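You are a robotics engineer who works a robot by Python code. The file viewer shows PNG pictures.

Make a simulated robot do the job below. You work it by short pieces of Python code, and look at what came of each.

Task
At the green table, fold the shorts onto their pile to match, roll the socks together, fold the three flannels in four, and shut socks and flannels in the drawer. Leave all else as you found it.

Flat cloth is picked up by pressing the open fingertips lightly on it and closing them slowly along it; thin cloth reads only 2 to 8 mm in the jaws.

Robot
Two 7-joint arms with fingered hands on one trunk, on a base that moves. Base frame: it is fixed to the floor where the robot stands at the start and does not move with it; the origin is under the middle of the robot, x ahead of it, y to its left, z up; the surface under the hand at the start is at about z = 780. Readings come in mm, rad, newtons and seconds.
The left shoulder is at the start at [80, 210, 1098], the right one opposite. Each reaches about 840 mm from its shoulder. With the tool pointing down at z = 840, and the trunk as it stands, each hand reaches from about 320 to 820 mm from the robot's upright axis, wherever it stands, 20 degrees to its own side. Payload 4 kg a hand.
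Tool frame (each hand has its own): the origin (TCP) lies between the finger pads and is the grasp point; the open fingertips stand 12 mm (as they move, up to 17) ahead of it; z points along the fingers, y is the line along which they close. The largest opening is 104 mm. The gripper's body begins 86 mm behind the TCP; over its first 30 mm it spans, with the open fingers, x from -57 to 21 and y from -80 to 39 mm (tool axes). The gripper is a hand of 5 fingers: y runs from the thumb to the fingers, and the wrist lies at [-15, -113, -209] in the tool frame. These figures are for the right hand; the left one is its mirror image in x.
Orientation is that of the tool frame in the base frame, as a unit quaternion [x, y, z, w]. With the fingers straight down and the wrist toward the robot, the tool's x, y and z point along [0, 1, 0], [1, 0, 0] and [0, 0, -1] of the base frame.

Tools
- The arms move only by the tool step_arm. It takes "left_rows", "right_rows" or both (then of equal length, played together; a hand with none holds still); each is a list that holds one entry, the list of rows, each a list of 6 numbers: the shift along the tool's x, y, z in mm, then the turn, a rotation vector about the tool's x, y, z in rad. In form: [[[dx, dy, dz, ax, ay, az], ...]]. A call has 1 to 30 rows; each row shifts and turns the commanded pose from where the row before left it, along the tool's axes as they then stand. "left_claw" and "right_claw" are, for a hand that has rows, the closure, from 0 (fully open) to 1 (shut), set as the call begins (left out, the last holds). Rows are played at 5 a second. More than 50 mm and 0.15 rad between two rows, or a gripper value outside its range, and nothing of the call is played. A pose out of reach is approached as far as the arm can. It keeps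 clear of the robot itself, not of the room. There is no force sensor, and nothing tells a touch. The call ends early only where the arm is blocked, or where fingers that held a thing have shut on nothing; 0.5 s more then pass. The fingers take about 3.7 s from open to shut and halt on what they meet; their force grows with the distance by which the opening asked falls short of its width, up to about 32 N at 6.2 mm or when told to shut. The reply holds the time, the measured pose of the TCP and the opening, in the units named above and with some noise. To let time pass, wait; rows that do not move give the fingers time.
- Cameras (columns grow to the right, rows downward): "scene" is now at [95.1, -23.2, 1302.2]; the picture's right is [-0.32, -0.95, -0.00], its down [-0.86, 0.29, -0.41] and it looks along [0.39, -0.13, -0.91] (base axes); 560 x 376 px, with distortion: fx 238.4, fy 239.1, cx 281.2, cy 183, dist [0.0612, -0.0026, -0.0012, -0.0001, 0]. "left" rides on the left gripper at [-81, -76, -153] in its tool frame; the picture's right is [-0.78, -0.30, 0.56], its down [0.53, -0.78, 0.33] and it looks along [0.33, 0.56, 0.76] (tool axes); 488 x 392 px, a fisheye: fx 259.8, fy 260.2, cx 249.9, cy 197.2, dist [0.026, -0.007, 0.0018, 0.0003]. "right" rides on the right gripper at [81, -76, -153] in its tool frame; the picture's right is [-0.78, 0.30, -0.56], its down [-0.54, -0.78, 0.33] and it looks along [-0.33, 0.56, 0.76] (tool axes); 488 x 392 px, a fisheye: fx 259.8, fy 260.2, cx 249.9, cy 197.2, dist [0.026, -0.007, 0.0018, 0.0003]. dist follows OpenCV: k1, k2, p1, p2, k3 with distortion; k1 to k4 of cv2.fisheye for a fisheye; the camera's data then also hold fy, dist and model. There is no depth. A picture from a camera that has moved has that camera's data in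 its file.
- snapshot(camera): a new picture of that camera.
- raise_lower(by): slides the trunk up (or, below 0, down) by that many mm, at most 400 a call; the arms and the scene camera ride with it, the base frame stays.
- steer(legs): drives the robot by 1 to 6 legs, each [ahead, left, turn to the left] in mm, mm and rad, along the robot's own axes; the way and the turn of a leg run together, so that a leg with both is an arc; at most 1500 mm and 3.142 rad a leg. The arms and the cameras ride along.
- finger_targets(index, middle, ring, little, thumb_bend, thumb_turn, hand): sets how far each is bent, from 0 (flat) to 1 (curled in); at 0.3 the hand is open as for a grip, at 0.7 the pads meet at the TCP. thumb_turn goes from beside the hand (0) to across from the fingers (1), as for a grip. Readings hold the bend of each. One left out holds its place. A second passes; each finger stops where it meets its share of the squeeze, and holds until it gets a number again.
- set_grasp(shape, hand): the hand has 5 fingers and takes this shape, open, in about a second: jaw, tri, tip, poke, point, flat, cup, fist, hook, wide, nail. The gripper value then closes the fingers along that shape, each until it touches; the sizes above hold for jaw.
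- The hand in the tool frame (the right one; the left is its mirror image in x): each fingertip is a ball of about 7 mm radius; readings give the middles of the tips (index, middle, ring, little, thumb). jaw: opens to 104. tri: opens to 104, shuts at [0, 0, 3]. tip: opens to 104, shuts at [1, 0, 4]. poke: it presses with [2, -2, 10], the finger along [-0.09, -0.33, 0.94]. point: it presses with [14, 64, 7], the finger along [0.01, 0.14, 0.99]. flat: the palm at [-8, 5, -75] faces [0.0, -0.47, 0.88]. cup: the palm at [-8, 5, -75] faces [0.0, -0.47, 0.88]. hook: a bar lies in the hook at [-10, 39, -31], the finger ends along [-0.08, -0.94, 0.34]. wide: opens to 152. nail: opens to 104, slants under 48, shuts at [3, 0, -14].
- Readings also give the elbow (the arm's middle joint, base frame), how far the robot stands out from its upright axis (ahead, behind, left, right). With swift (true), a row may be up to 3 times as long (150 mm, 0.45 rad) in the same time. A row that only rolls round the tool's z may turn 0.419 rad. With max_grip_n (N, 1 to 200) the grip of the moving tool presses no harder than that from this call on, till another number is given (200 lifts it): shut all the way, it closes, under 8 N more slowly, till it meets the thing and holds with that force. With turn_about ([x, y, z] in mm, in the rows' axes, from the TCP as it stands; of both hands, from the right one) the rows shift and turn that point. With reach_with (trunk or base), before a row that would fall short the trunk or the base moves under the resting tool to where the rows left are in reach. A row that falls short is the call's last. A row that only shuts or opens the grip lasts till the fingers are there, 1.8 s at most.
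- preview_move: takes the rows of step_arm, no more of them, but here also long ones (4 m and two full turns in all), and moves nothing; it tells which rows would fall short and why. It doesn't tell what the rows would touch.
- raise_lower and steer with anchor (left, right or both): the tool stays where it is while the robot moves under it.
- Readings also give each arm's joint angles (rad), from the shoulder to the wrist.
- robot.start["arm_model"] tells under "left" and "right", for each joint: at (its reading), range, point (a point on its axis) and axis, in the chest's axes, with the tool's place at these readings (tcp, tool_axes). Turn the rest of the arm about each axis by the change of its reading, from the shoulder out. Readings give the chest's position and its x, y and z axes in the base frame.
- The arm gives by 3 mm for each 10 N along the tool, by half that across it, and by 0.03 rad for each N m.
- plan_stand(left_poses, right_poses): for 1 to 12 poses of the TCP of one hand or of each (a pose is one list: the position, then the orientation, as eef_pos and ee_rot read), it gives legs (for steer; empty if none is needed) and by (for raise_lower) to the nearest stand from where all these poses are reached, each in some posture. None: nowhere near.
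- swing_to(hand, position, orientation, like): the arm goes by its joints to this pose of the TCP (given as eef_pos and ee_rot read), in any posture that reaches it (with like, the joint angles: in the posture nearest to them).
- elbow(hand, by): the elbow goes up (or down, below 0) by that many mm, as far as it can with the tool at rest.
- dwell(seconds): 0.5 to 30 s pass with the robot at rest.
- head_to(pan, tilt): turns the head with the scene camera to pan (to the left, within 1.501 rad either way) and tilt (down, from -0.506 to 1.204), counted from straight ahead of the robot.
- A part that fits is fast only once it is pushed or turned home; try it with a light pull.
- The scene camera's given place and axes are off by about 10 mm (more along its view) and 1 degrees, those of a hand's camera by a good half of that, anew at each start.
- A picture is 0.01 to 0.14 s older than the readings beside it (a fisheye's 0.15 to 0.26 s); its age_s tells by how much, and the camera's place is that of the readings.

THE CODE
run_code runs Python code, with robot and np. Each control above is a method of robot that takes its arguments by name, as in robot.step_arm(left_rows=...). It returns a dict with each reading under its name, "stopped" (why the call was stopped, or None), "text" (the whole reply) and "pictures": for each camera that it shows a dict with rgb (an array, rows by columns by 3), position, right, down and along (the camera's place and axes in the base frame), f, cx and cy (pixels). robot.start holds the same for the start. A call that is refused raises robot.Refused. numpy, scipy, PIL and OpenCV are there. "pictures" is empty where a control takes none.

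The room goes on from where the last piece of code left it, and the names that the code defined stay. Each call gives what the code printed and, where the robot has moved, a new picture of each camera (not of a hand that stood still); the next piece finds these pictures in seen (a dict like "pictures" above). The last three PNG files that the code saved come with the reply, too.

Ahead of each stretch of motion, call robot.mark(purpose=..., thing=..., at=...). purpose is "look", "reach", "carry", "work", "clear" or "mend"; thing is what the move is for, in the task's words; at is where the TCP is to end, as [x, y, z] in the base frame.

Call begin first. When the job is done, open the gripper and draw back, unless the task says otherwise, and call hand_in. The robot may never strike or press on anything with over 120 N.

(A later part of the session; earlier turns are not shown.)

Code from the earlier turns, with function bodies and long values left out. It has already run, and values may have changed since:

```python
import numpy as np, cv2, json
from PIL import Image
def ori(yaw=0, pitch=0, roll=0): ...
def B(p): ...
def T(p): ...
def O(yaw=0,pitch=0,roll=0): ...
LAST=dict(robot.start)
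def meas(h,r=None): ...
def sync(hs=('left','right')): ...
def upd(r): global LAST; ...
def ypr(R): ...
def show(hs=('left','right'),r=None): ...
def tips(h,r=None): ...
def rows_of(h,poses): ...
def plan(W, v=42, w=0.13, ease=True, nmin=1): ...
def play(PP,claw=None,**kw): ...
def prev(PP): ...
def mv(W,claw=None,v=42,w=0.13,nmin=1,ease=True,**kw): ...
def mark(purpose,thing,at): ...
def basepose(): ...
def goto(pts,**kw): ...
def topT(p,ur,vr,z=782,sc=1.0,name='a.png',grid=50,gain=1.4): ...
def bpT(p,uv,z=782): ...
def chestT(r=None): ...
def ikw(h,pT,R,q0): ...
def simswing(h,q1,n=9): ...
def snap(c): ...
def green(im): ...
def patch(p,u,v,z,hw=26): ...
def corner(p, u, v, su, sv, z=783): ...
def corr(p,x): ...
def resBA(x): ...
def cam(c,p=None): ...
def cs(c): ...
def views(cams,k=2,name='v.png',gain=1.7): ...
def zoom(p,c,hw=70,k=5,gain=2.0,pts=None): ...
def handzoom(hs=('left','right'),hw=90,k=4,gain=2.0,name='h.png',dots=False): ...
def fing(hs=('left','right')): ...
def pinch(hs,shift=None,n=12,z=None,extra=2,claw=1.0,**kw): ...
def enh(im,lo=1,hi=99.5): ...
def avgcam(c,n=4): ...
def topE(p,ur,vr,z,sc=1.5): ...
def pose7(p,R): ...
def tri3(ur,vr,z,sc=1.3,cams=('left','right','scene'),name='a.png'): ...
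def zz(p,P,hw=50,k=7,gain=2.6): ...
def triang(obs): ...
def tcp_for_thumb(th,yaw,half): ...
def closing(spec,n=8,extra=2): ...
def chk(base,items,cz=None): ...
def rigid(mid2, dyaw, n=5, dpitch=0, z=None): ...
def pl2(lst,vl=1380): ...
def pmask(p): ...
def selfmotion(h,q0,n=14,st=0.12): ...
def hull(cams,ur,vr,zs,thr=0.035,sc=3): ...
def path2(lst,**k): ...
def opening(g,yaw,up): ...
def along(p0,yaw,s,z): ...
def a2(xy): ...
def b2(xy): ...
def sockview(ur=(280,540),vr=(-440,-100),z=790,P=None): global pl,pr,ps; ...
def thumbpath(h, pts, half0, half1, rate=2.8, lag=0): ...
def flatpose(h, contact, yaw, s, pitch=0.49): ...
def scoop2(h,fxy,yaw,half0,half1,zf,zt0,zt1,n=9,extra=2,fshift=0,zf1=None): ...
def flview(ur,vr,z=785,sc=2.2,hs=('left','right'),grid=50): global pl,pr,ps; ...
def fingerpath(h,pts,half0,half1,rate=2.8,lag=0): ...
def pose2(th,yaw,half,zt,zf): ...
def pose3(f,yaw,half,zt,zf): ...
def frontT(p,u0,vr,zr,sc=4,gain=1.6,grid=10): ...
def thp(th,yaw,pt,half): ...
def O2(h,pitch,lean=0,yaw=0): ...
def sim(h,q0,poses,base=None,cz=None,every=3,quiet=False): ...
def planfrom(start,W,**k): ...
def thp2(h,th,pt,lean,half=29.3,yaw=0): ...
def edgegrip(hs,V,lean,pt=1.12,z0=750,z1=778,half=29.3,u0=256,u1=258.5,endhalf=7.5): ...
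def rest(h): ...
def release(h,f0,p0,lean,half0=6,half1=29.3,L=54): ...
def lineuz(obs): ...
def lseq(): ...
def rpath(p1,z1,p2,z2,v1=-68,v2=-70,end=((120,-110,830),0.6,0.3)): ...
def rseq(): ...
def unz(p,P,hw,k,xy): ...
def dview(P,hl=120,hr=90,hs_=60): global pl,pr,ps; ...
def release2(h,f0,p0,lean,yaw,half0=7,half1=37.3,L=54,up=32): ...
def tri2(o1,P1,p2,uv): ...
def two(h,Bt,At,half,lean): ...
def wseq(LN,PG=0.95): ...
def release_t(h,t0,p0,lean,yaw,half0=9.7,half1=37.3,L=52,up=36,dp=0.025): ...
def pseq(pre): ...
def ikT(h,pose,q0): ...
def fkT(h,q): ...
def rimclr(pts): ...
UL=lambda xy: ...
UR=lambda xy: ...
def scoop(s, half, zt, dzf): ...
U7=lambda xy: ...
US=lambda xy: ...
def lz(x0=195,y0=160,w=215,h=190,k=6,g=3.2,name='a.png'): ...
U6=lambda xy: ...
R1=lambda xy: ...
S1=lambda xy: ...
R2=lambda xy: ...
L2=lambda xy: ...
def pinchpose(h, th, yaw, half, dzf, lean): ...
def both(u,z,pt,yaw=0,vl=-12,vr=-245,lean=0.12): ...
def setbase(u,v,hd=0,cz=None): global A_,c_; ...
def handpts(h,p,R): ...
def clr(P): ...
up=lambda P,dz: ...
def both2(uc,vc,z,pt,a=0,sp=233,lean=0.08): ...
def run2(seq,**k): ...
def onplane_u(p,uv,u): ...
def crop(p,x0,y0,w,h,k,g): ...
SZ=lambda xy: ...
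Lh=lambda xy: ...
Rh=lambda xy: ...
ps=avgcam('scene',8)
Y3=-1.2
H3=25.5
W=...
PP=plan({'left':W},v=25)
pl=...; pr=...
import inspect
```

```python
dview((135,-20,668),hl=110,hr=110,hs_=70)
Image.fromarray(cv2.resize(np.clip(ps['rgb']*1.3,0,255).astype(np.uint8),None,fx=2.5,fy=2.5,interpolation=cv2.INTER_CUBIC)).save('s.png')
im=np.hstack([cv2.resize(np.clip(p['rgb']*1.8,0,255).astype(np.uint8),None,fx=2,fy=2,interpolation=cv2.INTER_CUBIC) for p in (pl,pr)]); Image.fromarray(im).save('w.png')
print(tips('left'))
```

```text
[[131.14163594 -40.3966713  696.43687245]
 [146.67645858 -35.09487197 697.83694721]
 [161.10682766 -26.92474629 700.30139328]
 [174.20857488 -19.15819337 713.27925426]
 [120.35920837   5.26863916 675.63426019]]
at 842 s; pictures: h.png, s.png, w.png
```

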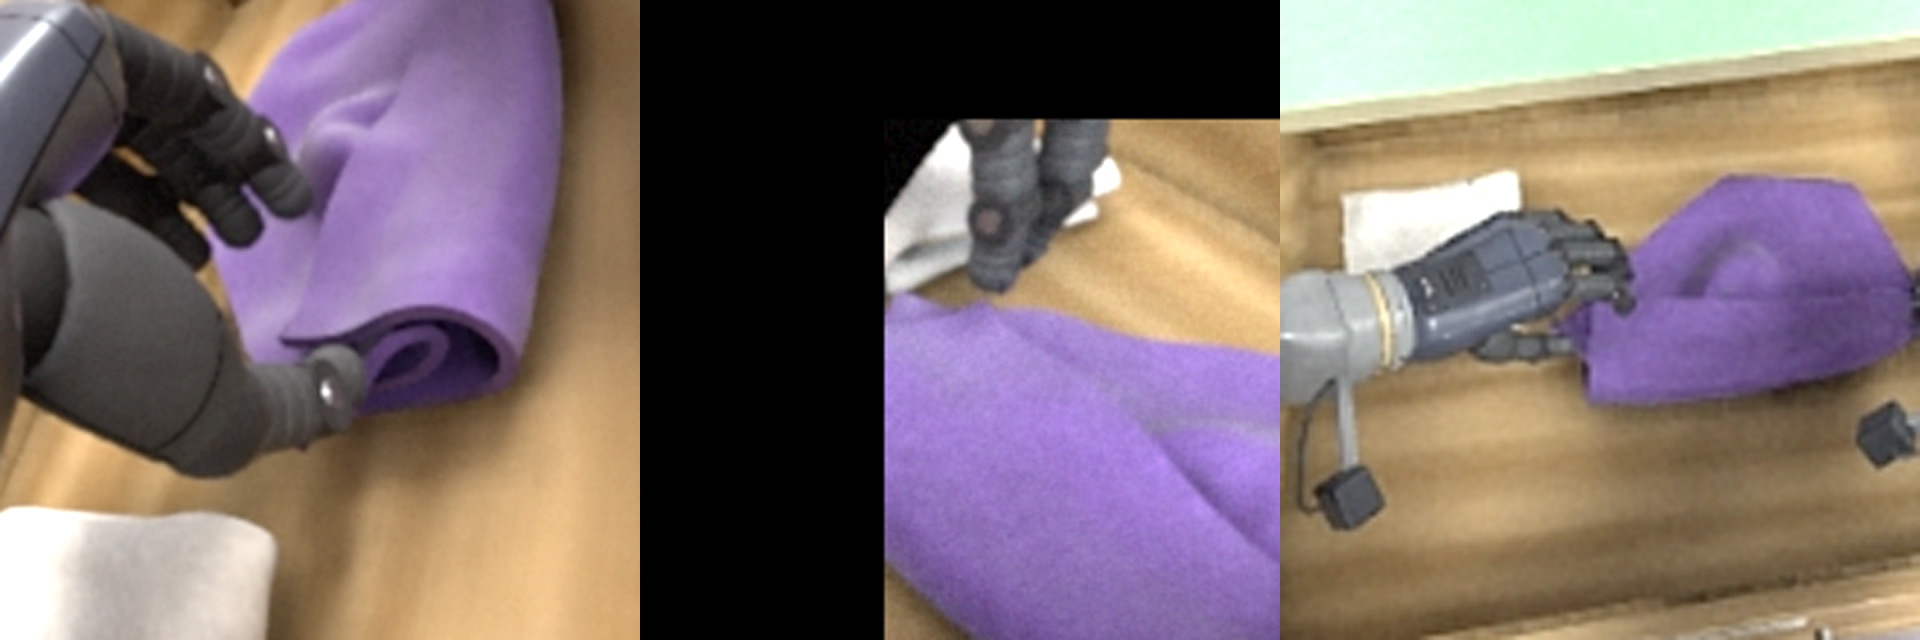

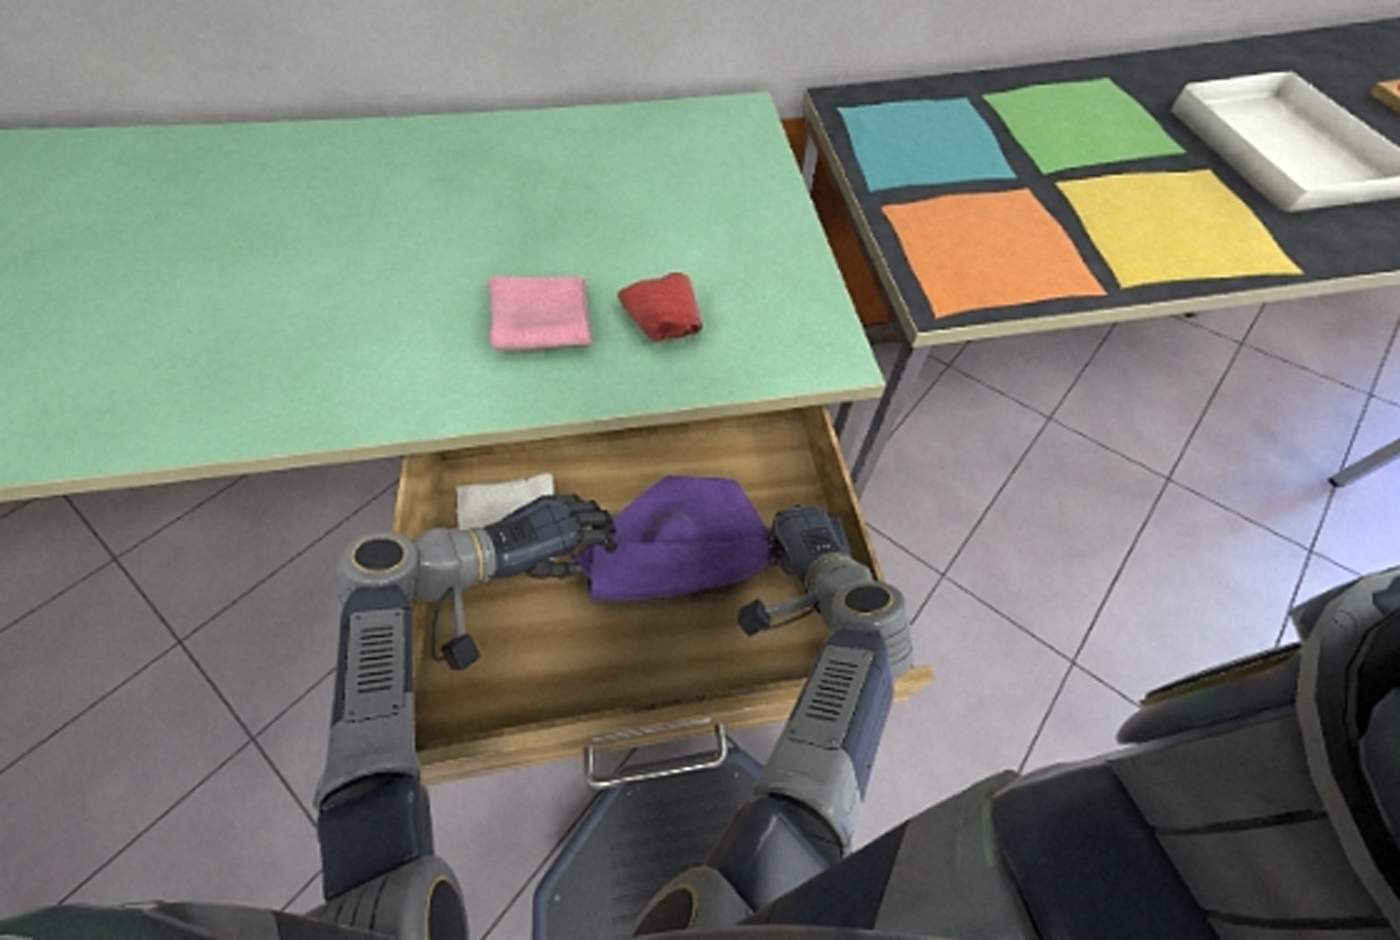

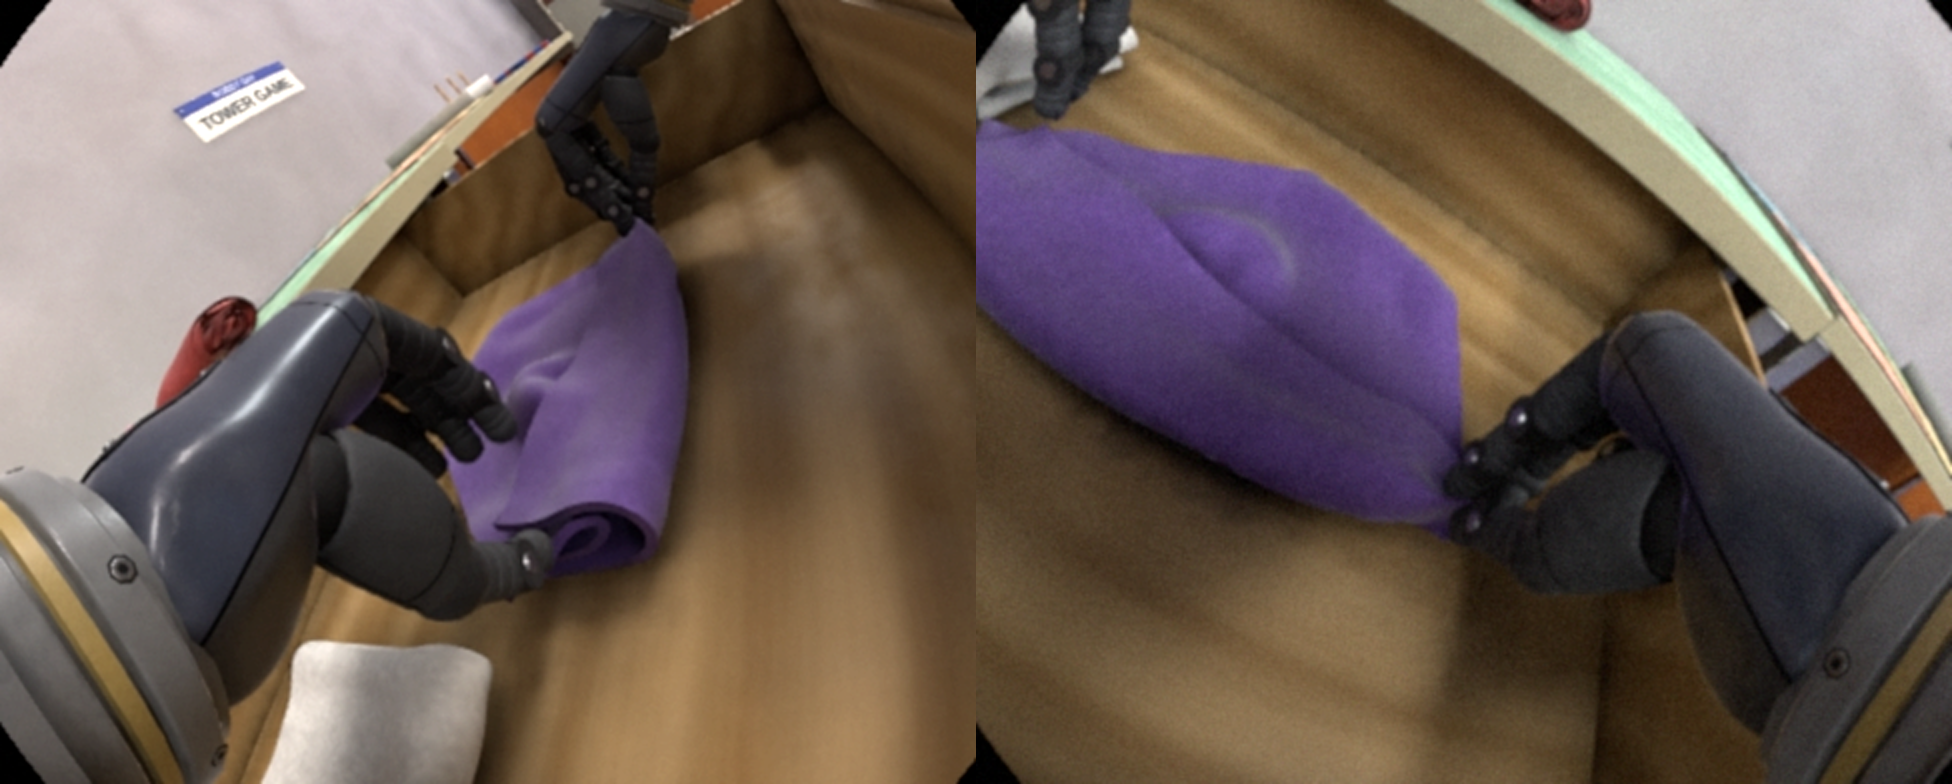

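```python
mark('mend','purple flannel',(136,-30,672))
W=[thp2('left',(124,2,664),0.45,0,H3,Y3),thp2('left',(128,-6,660.5),0.45,0,H3,Y3),thp2('left',(131,-15,660.5),0.45,0,H3,Y3)]
mv({'left':W},v=6); show(('left',)); print(tips('left'))
dview((135,-20,668),hl=70,hr=110,hs_=50)
```

```text
left tcp [139.2 -35.7 673.8] ypr [-1.202  0.45  -0.003] d_cmd [ 0.3 -0.4 -0.1] w 37.2 elbow [-207.  103.  875.] q [-0.36  0.12  0.55  1.19  1.08 -1.26 -1.73]
t 844.1 chest [-301.2  -89.8 1175.2] hd -0.003 out [500.0, 270.0, 300.0, 290.0]
[[142.29128406 -60.64140307 680.59321067]
 [157.8313683  -55.34756352 681.96472255]
 [172.27058933 -47.18653759 684.40737513]
 [185.40560242 -39.44395408 697.36591794]
 [131.47779817 -14.94162273 659.88261917]]
at 844 s; pictures: scene, left, h.png
```

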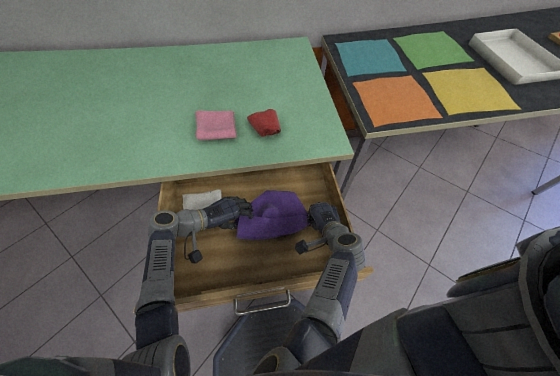

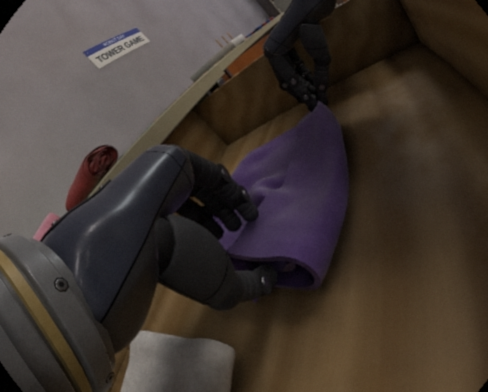

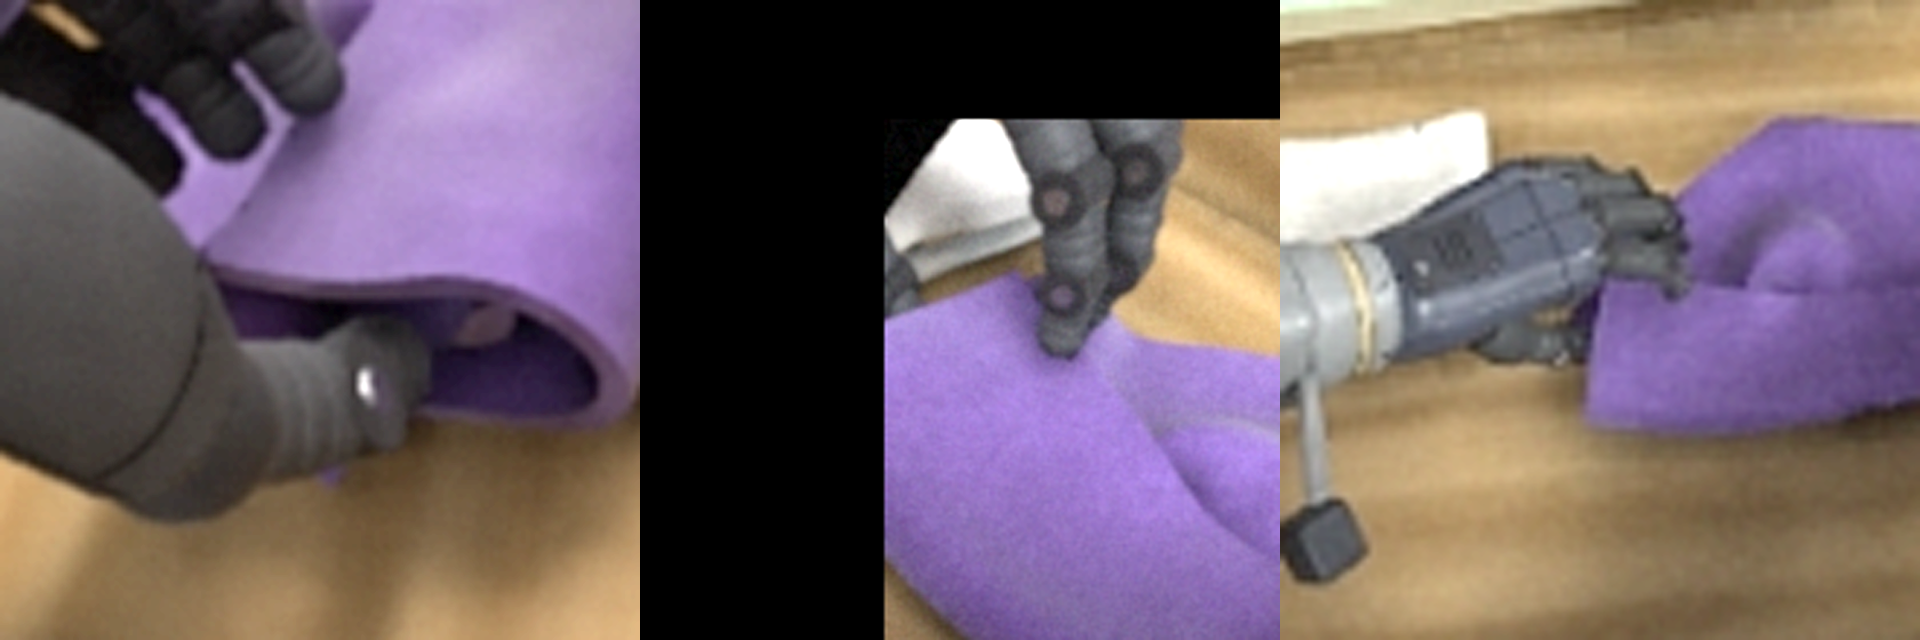

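```python
mark('mend','purple flannel',(133,-34,682))
W=[thp2('left',(132,-22,663),0.5,0,H3,Y3),thp2('left',(132,-30,668),0.6,0,H3,Y3)]
mv({'left':W},v=6); 
dview((135,-25,668),hl=70,hr=110,hs_=50); print(tips('left'))
```

```text
[[141.51933895 -72.11016149 694.75735913]
 [156.9584844  -66.57027406 696.28786067]
 [171.23929287 -58.05005593 698.41492264]
 [183.5981408  -48.49545171 710.91965838]
 [132.0038539  -29.79830247 667.30754802]]
at 846 s; pictures: scene, left, h.png
```

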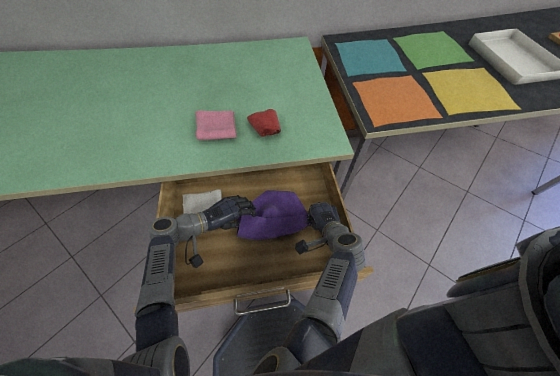

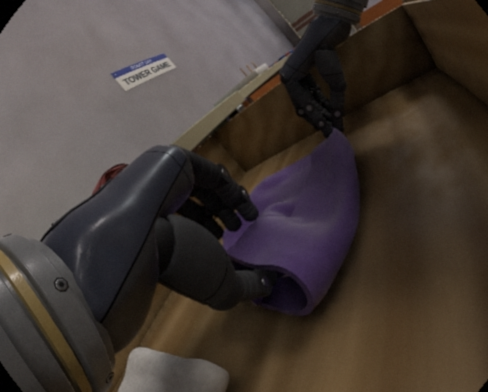

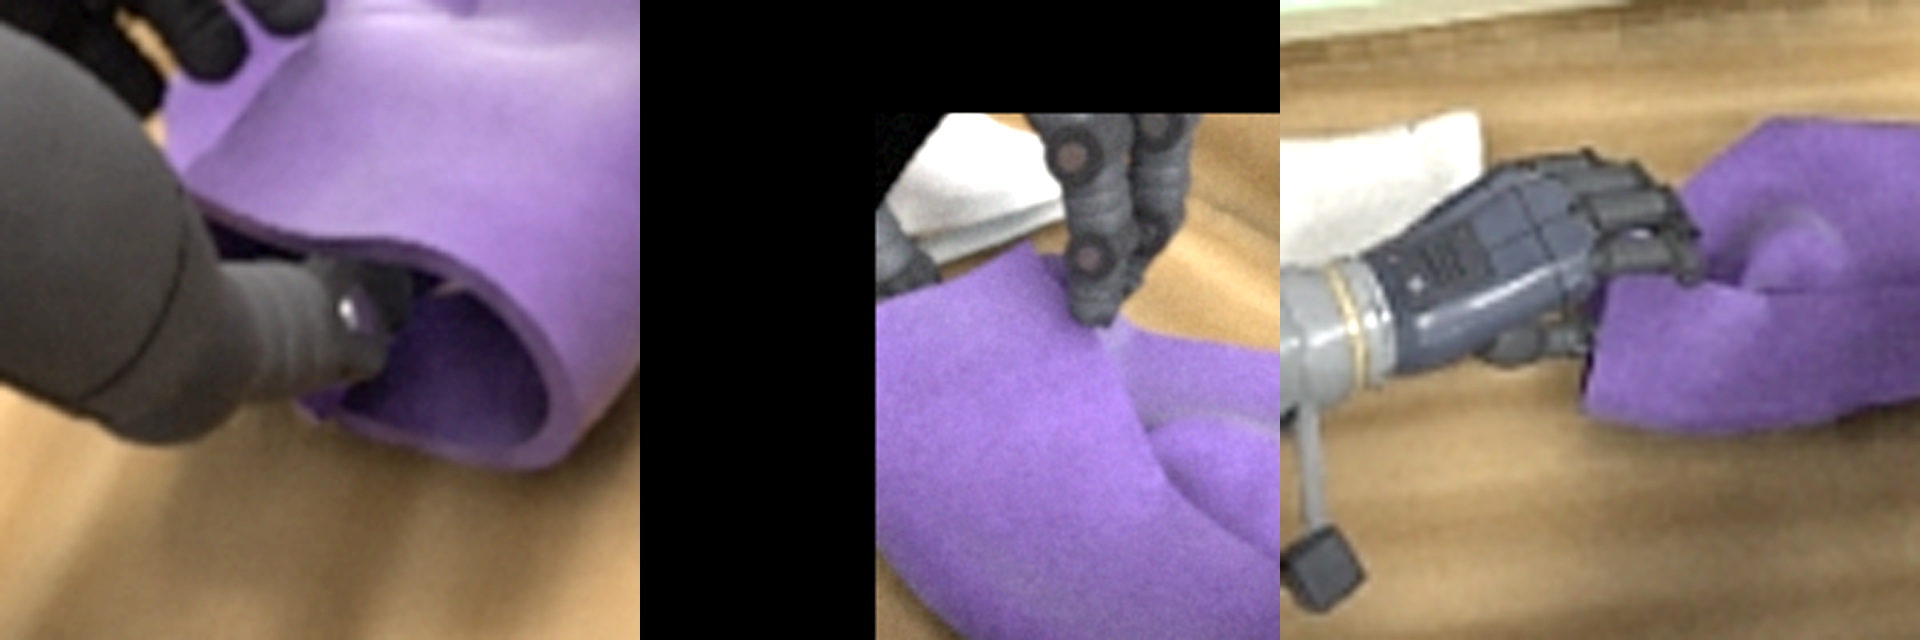

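```python
pl=avgcam('left',12)
im=zz(pl,(132,-30,668),45,12,4.5); Image.fromarray(im).save('h.png')
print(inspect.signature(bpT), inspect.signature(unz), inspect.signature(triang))
topT(ps,(40,280),(-300,60),z=672,sc=3,name='a.png',grid=20,gain=1.9)
```

```text
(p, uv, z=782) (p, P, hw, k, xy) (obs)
at 846 s; pictures: h.png, a.png
```

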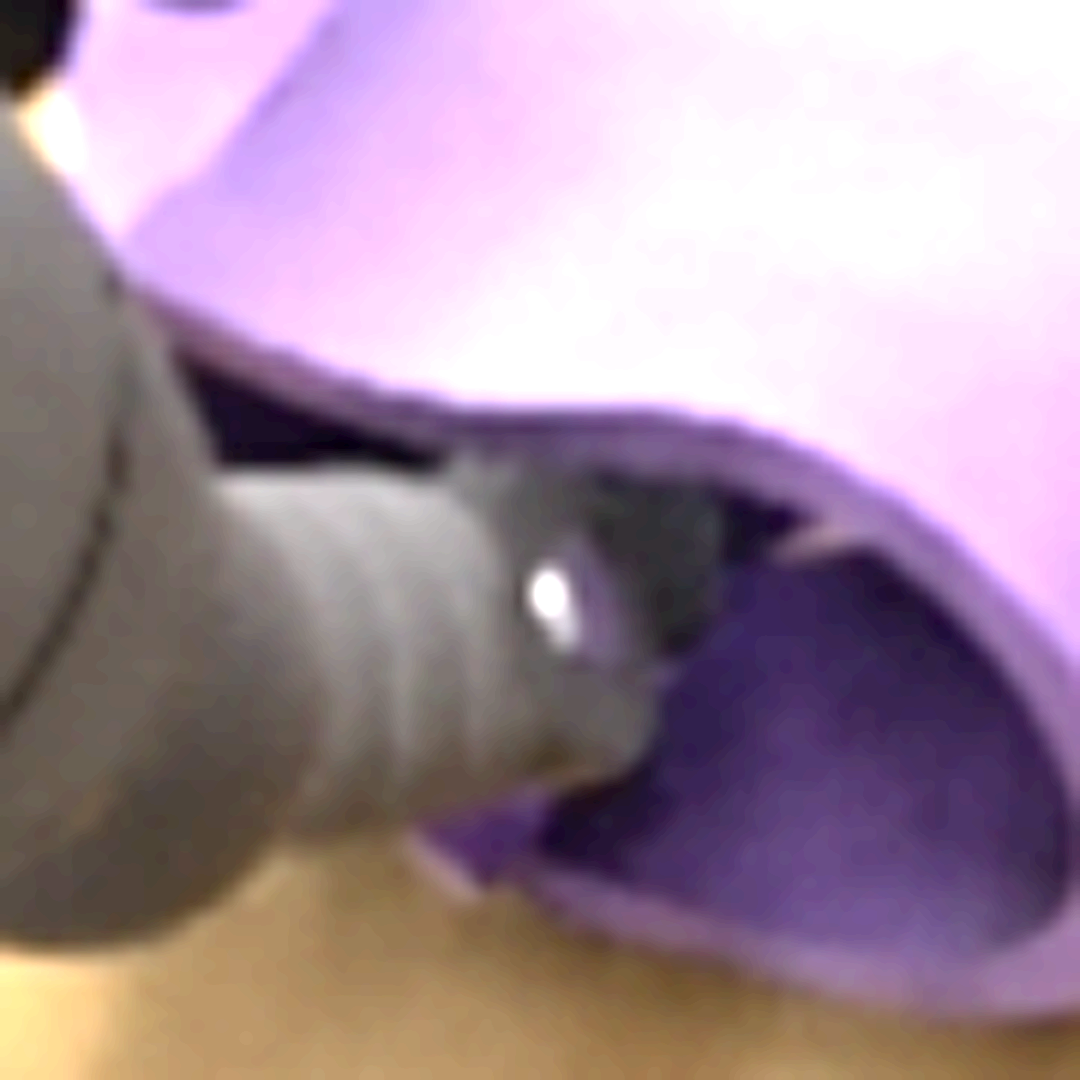

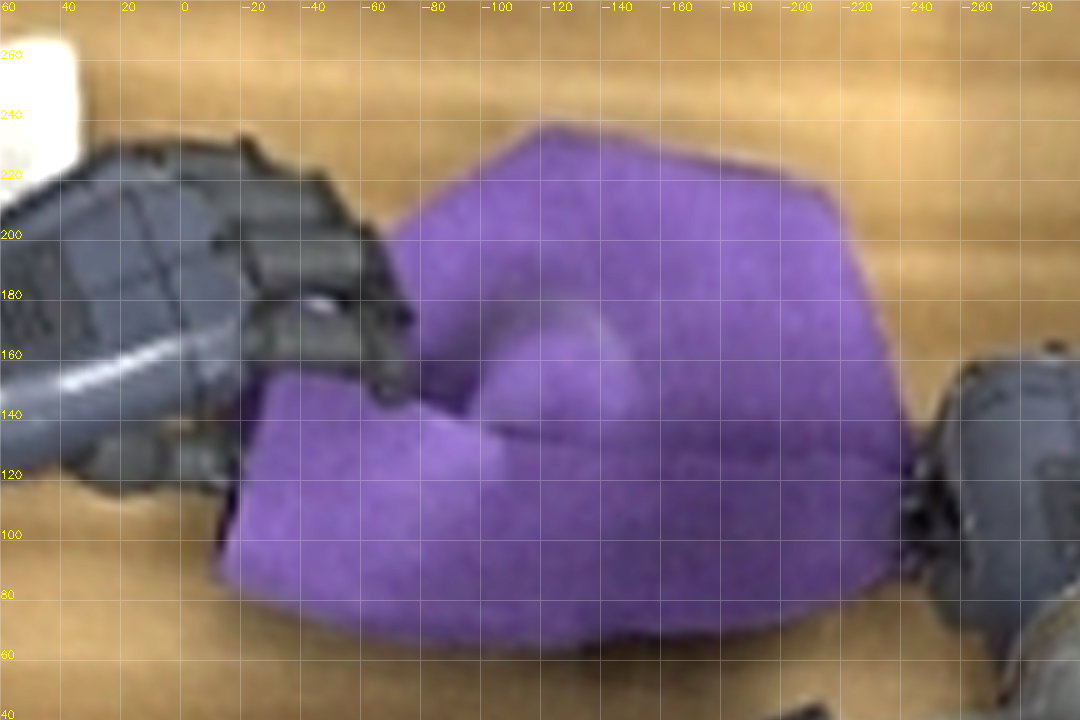

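```python
n=(H3-7.5)/2.8; PP=[]
for i in range(int(np.ceil(n))+2):
    s=min(1,(i+1)/n); hf=H3+(7.5-H3)*s; s2=min(1,(i+1)/4)
    p,R=thp2('left',(132+3*s2,-30-4*s2,668+15*s2),0.6+0.05*s2,0,hf,Y3); PP.append((B(p),R))
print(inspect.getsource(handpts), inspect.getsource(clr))
print([clr(handpts('left',T(p),R)) for p,R in PP[::2]])
```

```text
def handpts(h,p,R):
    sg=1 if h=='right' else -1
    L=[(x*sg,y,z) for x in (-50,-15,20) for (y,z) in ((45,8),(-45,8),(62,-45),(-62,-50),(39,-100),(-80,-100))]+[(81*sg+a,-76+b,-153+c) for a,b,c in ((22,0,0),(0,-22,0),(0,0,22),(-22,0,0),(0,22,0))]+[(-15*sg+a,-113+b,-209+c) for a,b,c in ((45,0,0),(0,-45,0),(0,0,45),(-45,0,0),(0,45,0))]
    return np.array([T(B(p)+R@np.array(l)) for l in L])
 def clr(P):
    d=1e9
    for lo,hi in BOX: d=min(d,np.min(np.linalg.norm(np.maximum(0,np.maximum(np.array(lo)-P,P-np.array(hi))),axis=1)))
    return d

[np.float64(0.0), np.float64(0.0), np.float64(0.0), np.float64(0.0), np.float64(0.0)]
at 846 s; pictures: none, as the robot has not moved
```

```python
cl=[round(clr(handpts('left',T(p),R)[18:]),1) for p,R in PP[::2]]; print(cl, np.round(handpts('left',T(PP[-1][0]),PP[-1][1])[-5:]))
if min(cl)>12:
    mark('mend','purple flannel',T(PP[-1][0]))
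    play({'left':PP},{'left':1}); show(('left',)); fing(('left',)); print(tips('left'))
    dview((135,-35,680),hl=70,hr=110,hs_=50)
```

```text
[np.float64(23.2), np.float64(20.6), np.float64(17.8), np.float64(15.4), np.float64(15.4)] [[114. 185. 788.]
 [ 59. 202. 760.]
 [ 82. 144. 752.]
 [ 30. 153. 788.]
 [ 85. 136. 815.]]
left tcp [136.5 -38.9 690.3] ypr [-1.203  0.65  -0.   ] d_cmd [-0.1 -0.8  0.7] w 0.0 elbow [-209.  104.  875.] q [-0.33  0.11  0.58  1.12  1.29 -1.34 -1.88]
t 847.8 chest [-301.2  -89.8 1175.2] hd -0.003 out [490.0, 270.0, 310.0, 290.0]
left bend [0.69, 0.71, 0.72, 0.72, 0.7, 1.0] tips(tool) [[-7.0, 2.7, 4.2], [11.0, 1.9, 4.1], [-0.7, -10.8, 3.3]] tipz [688.6 688.2 690.  681.1]
[[131.61986282 -45.84333759 688.59163643]
 [148.16370478 -38.71706251 688.18237298]
 [161.70040179 -29.62723925 689.95520891]
 [174.77741577 -17.67029041 701.25003426]
 [133.43353626 -33.04080043 681.13807144]]
at 848 s; pictures: scene, left, h.png
```

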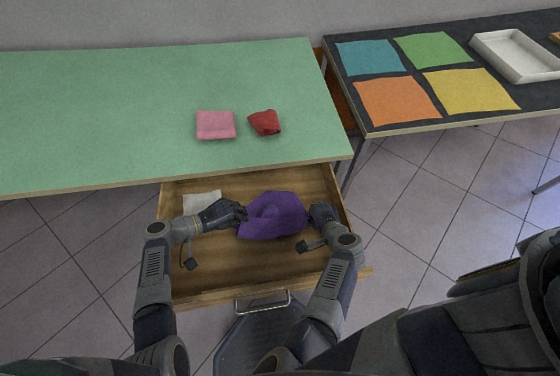

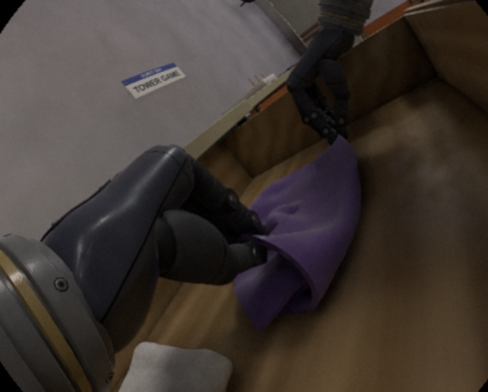

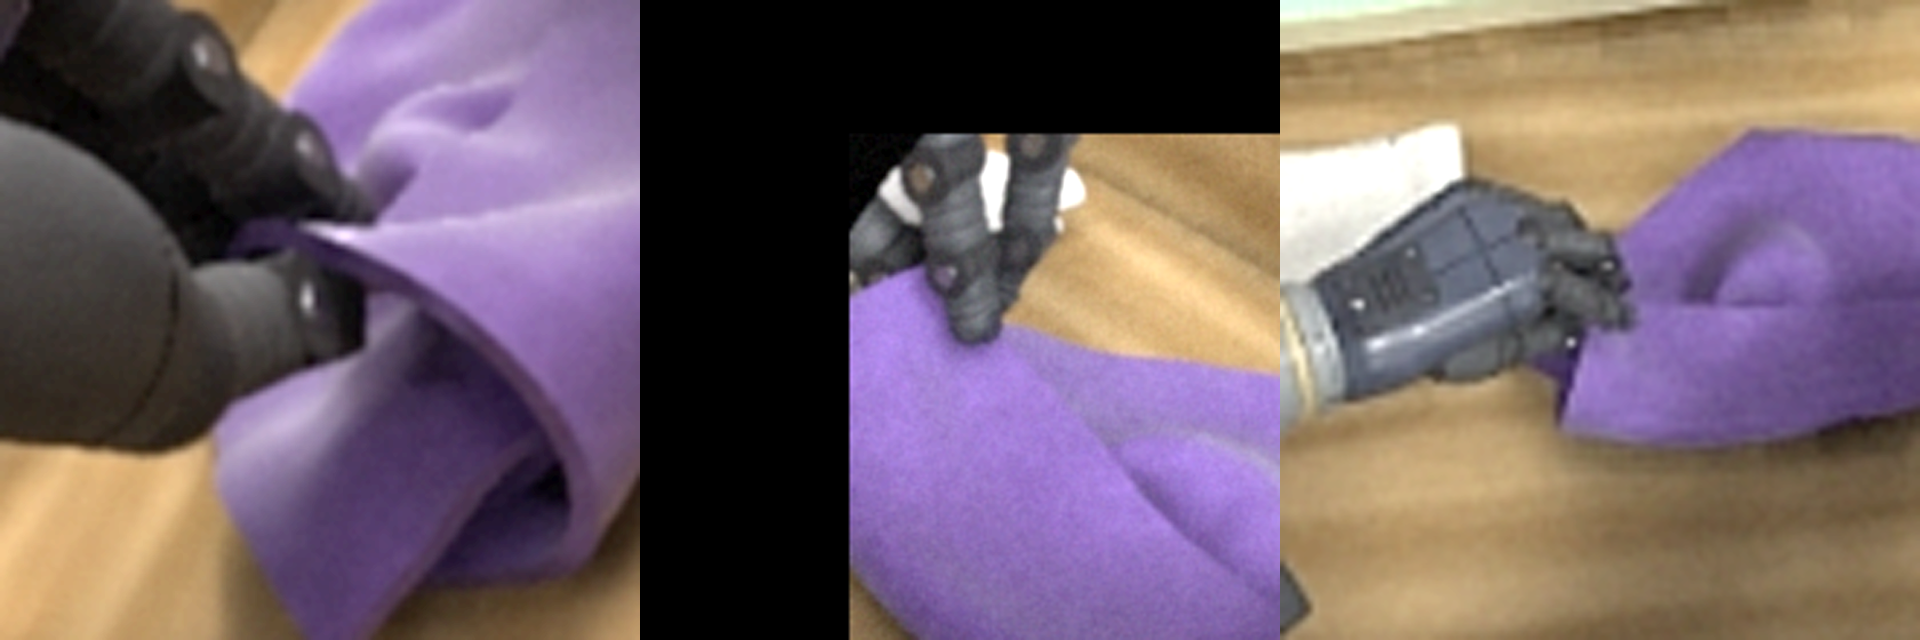

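```python
mark('mend','purple flannel',(145,-28,735))
W={'left':[((145,-28,735),O2('left',0.5,0,Y3))],'right':[((135,-252,720),O2('right',0.3,0.08,0))]}
PPx=plan(W,v=14); print(prev(PPx))
play(PPx); show()
dview((140,-45,710),hl=110,hr=150,hs_=70)
```

```text
every row is in reach
True
left tcp [145.  -28.7 735. ] ypr [-1.203e+00  5.040e-01 -1.000e-03] d_cmd [ 0.  -0.7  0. ] w 0.0 elbow [-209.  104.  875.] q [-0.34  0.12  0.55  1.37  1.1  -1.37 -1.6 ]
right tcp [ 134.9 -253.8  720.3] ypr [0.005 0.298 0.081] d_cmd [-0.1 -1.8  0.3] w 0.0 elbow [-228.  -74.  977.] q [-1.53  0.8   2.37  1.78  0.48 -0.81 -1.4 ]
t 849.7 chest [-301.   -89.9 1175.1] hd -0.003 out [500.0, 270.0, 310.0, 290.0]
at 850 s; pictures: scene, right, left, h.png
```

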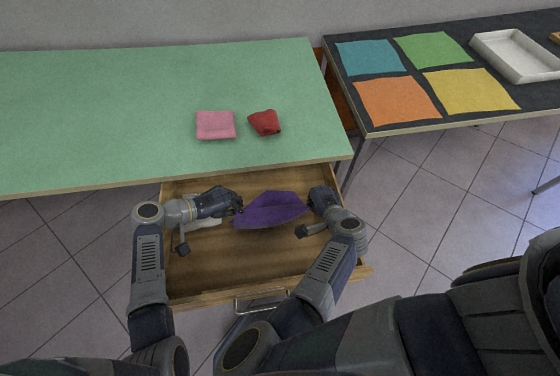

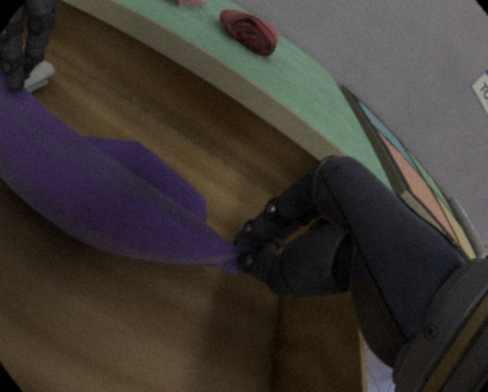

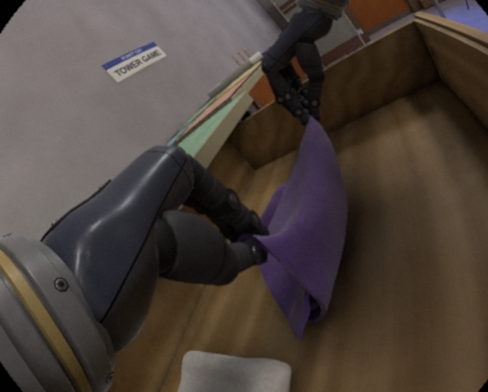

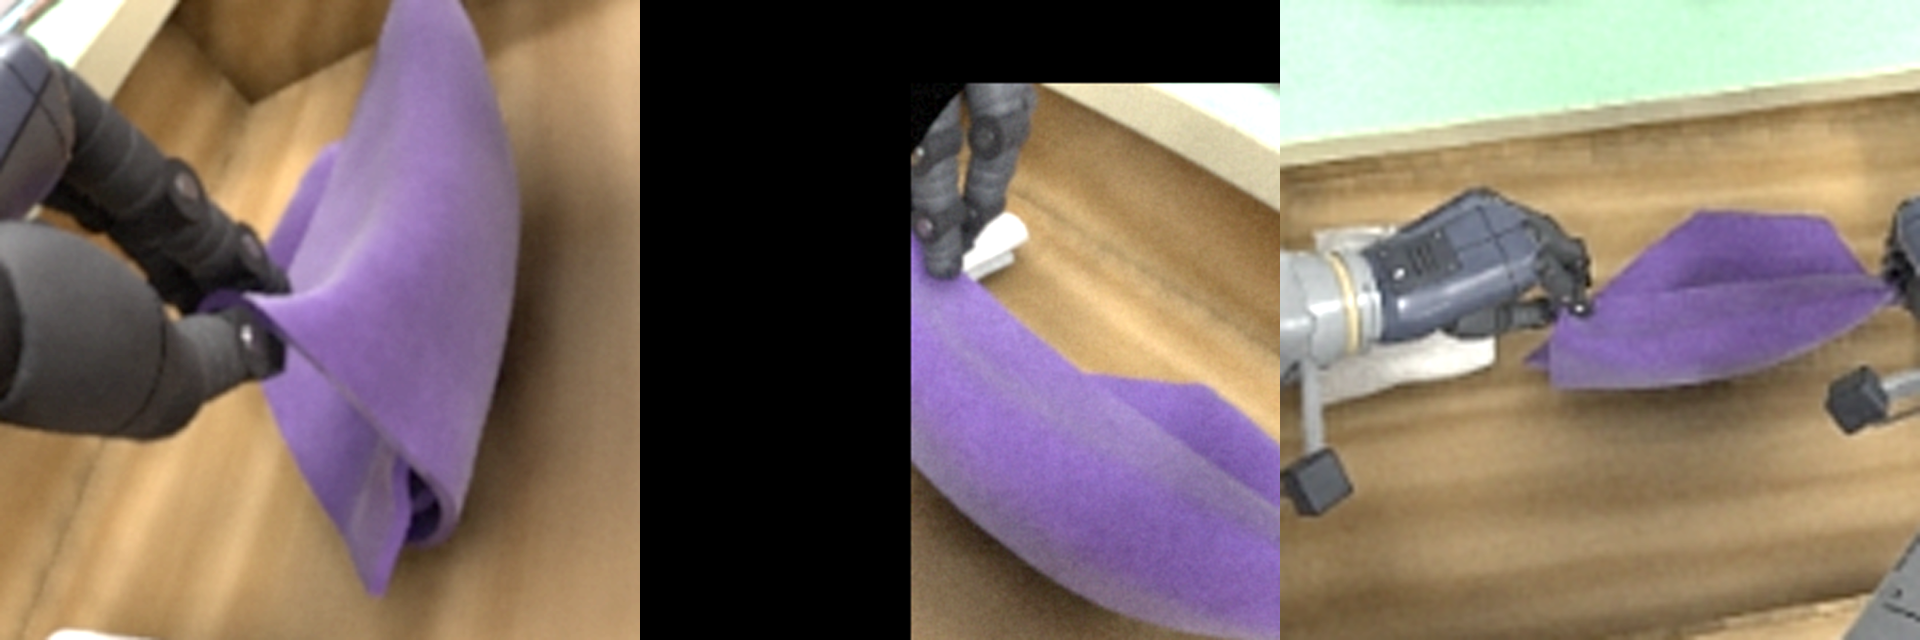

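```python
P0=(140,-45,710)
a=unz(pl,P0,110,640/220,(378,595)); b=unz(ps,P0,70,640/140,(1526-1280,360))
print(a,b)
print(triang([(pl,a),(ps,b)]))
a2=unz(pl,P0,110,640/220,(440,535)); b2=unz(ps,P0,70,640/140,(1553-1280,388)); print(triang([(pl,a2),(ps,b2)]))
pl=avgcam('left',12)
im=zz(pl,(135,-30,705),70,7,3.5); Image.fromarray(im).save('h.png')
im=zz(pr,(135,-250,715),70,7,3.5); Image.fromarray(im).save('a.png')
```

```text
[298.609375 338.203125] [228.421875 222.359375]
(array([141.6,  13.8, 659.1]), [0.7, 0.2])
(array([120.7,  -3.2, 660.3]), [3.8, 0.9])
at 850 s; pictures: h.png, a.png
```

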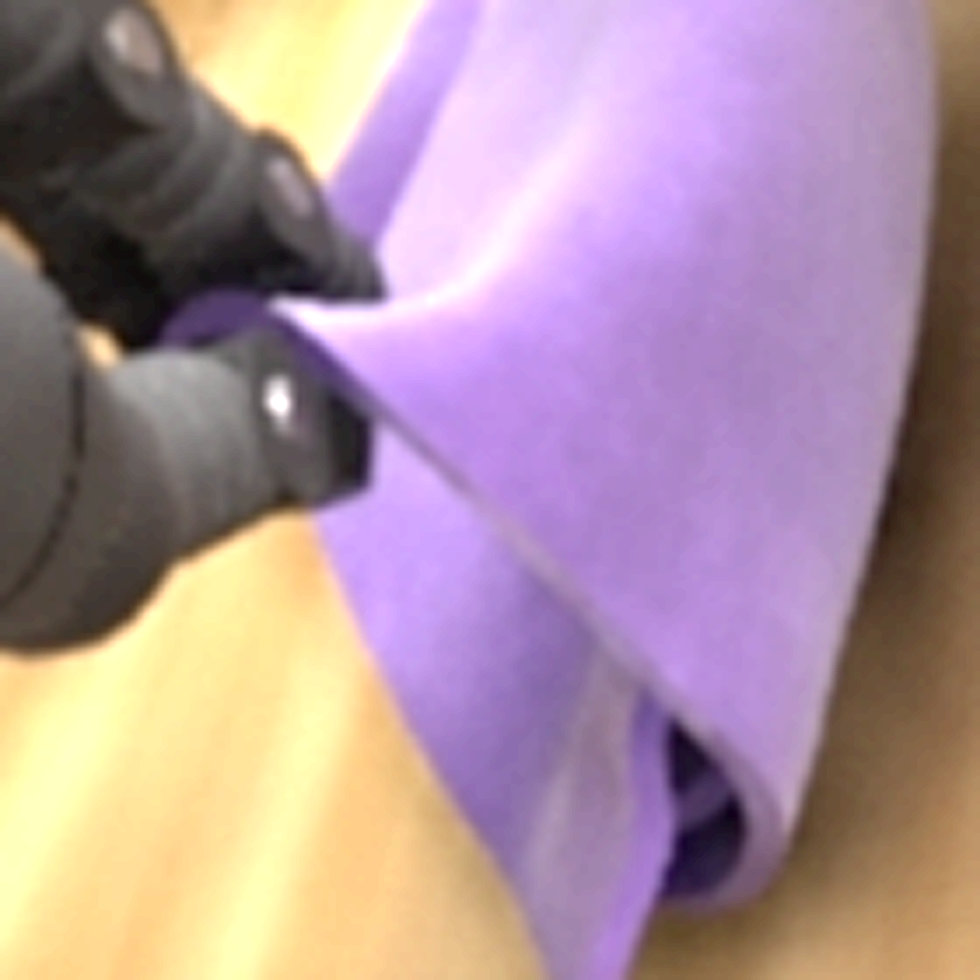

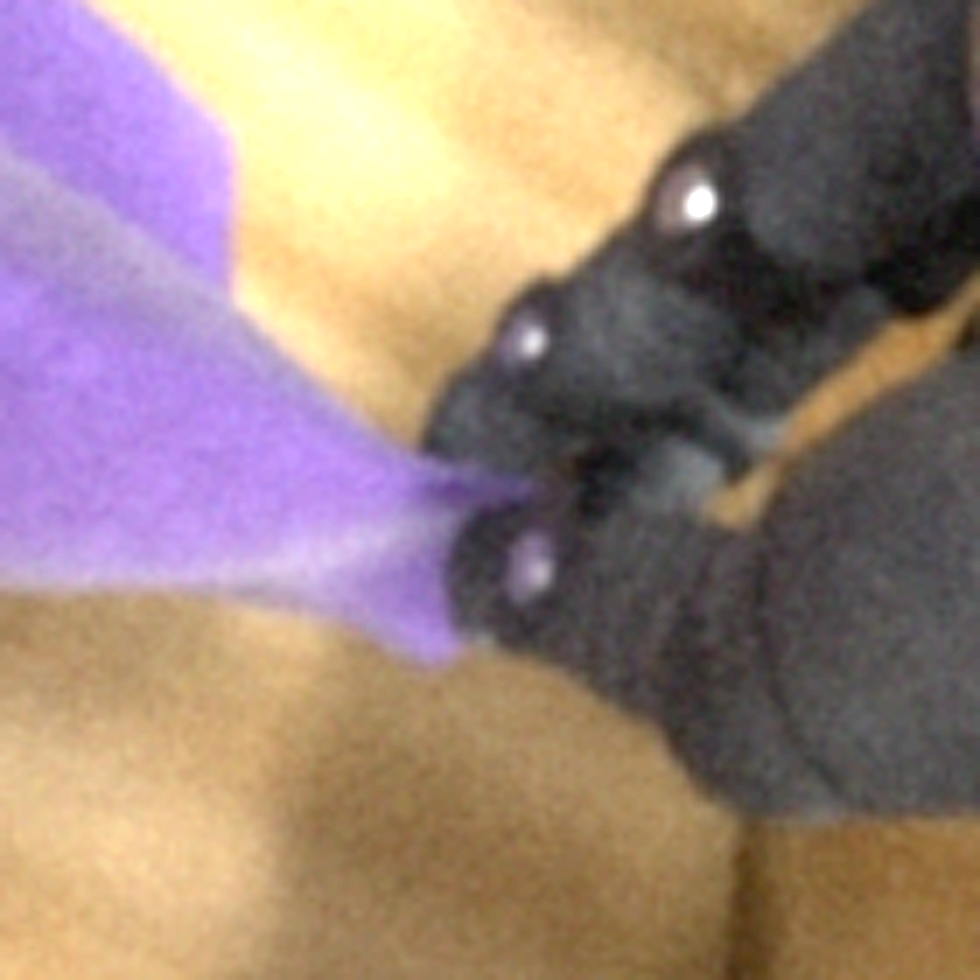

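```python
W={'left':[((165,-22,810),O2('left',0.5,0,-1.1)),((178,-16,905),O2('left',0.55,0,-1.0))],'right':[((162,-251,805),O2('right',0.4,0.08,0)),((178,-249,900),O2('right',0.5,0.08,0))]}
PPx=plan(W,v=30); ok=prev(PPx)
if ok:
    mark('mend','purple flannel',(178,-16,905))
    play(PPx); show()
    dview((178,-130,780),hl=170,hr=170,hs_=80)
```

```text
every row is in reach
left tcp [178.3 -16.5 905.1] ypr [-1.001e+00  5.530e-01 -1.000e-03] d_cmd [ 0.3 -0.5  0.1] w 0.0 elbow [-175.   94.  879.] q [-0.31  0.24  0.54  1.81  0.97 -1.48 -1.05]
right tcp [ 178.  -250.4  900. ] ypr [0.007 0.496 0.074] d_cmd [ 0.  -1.4  0. ] w 0.0 elbow [-203.  -43. 1021.] q [-1.43  1.    2.03  2.15  0.22 -1.   -1.23]
t 851.8 chest [-300.8  -89.7 1174.4] hd -0.003 out [530.0, 270.0, 310.0, 290.0]
at 856 s; pictures: scene, right, left, h.png
```

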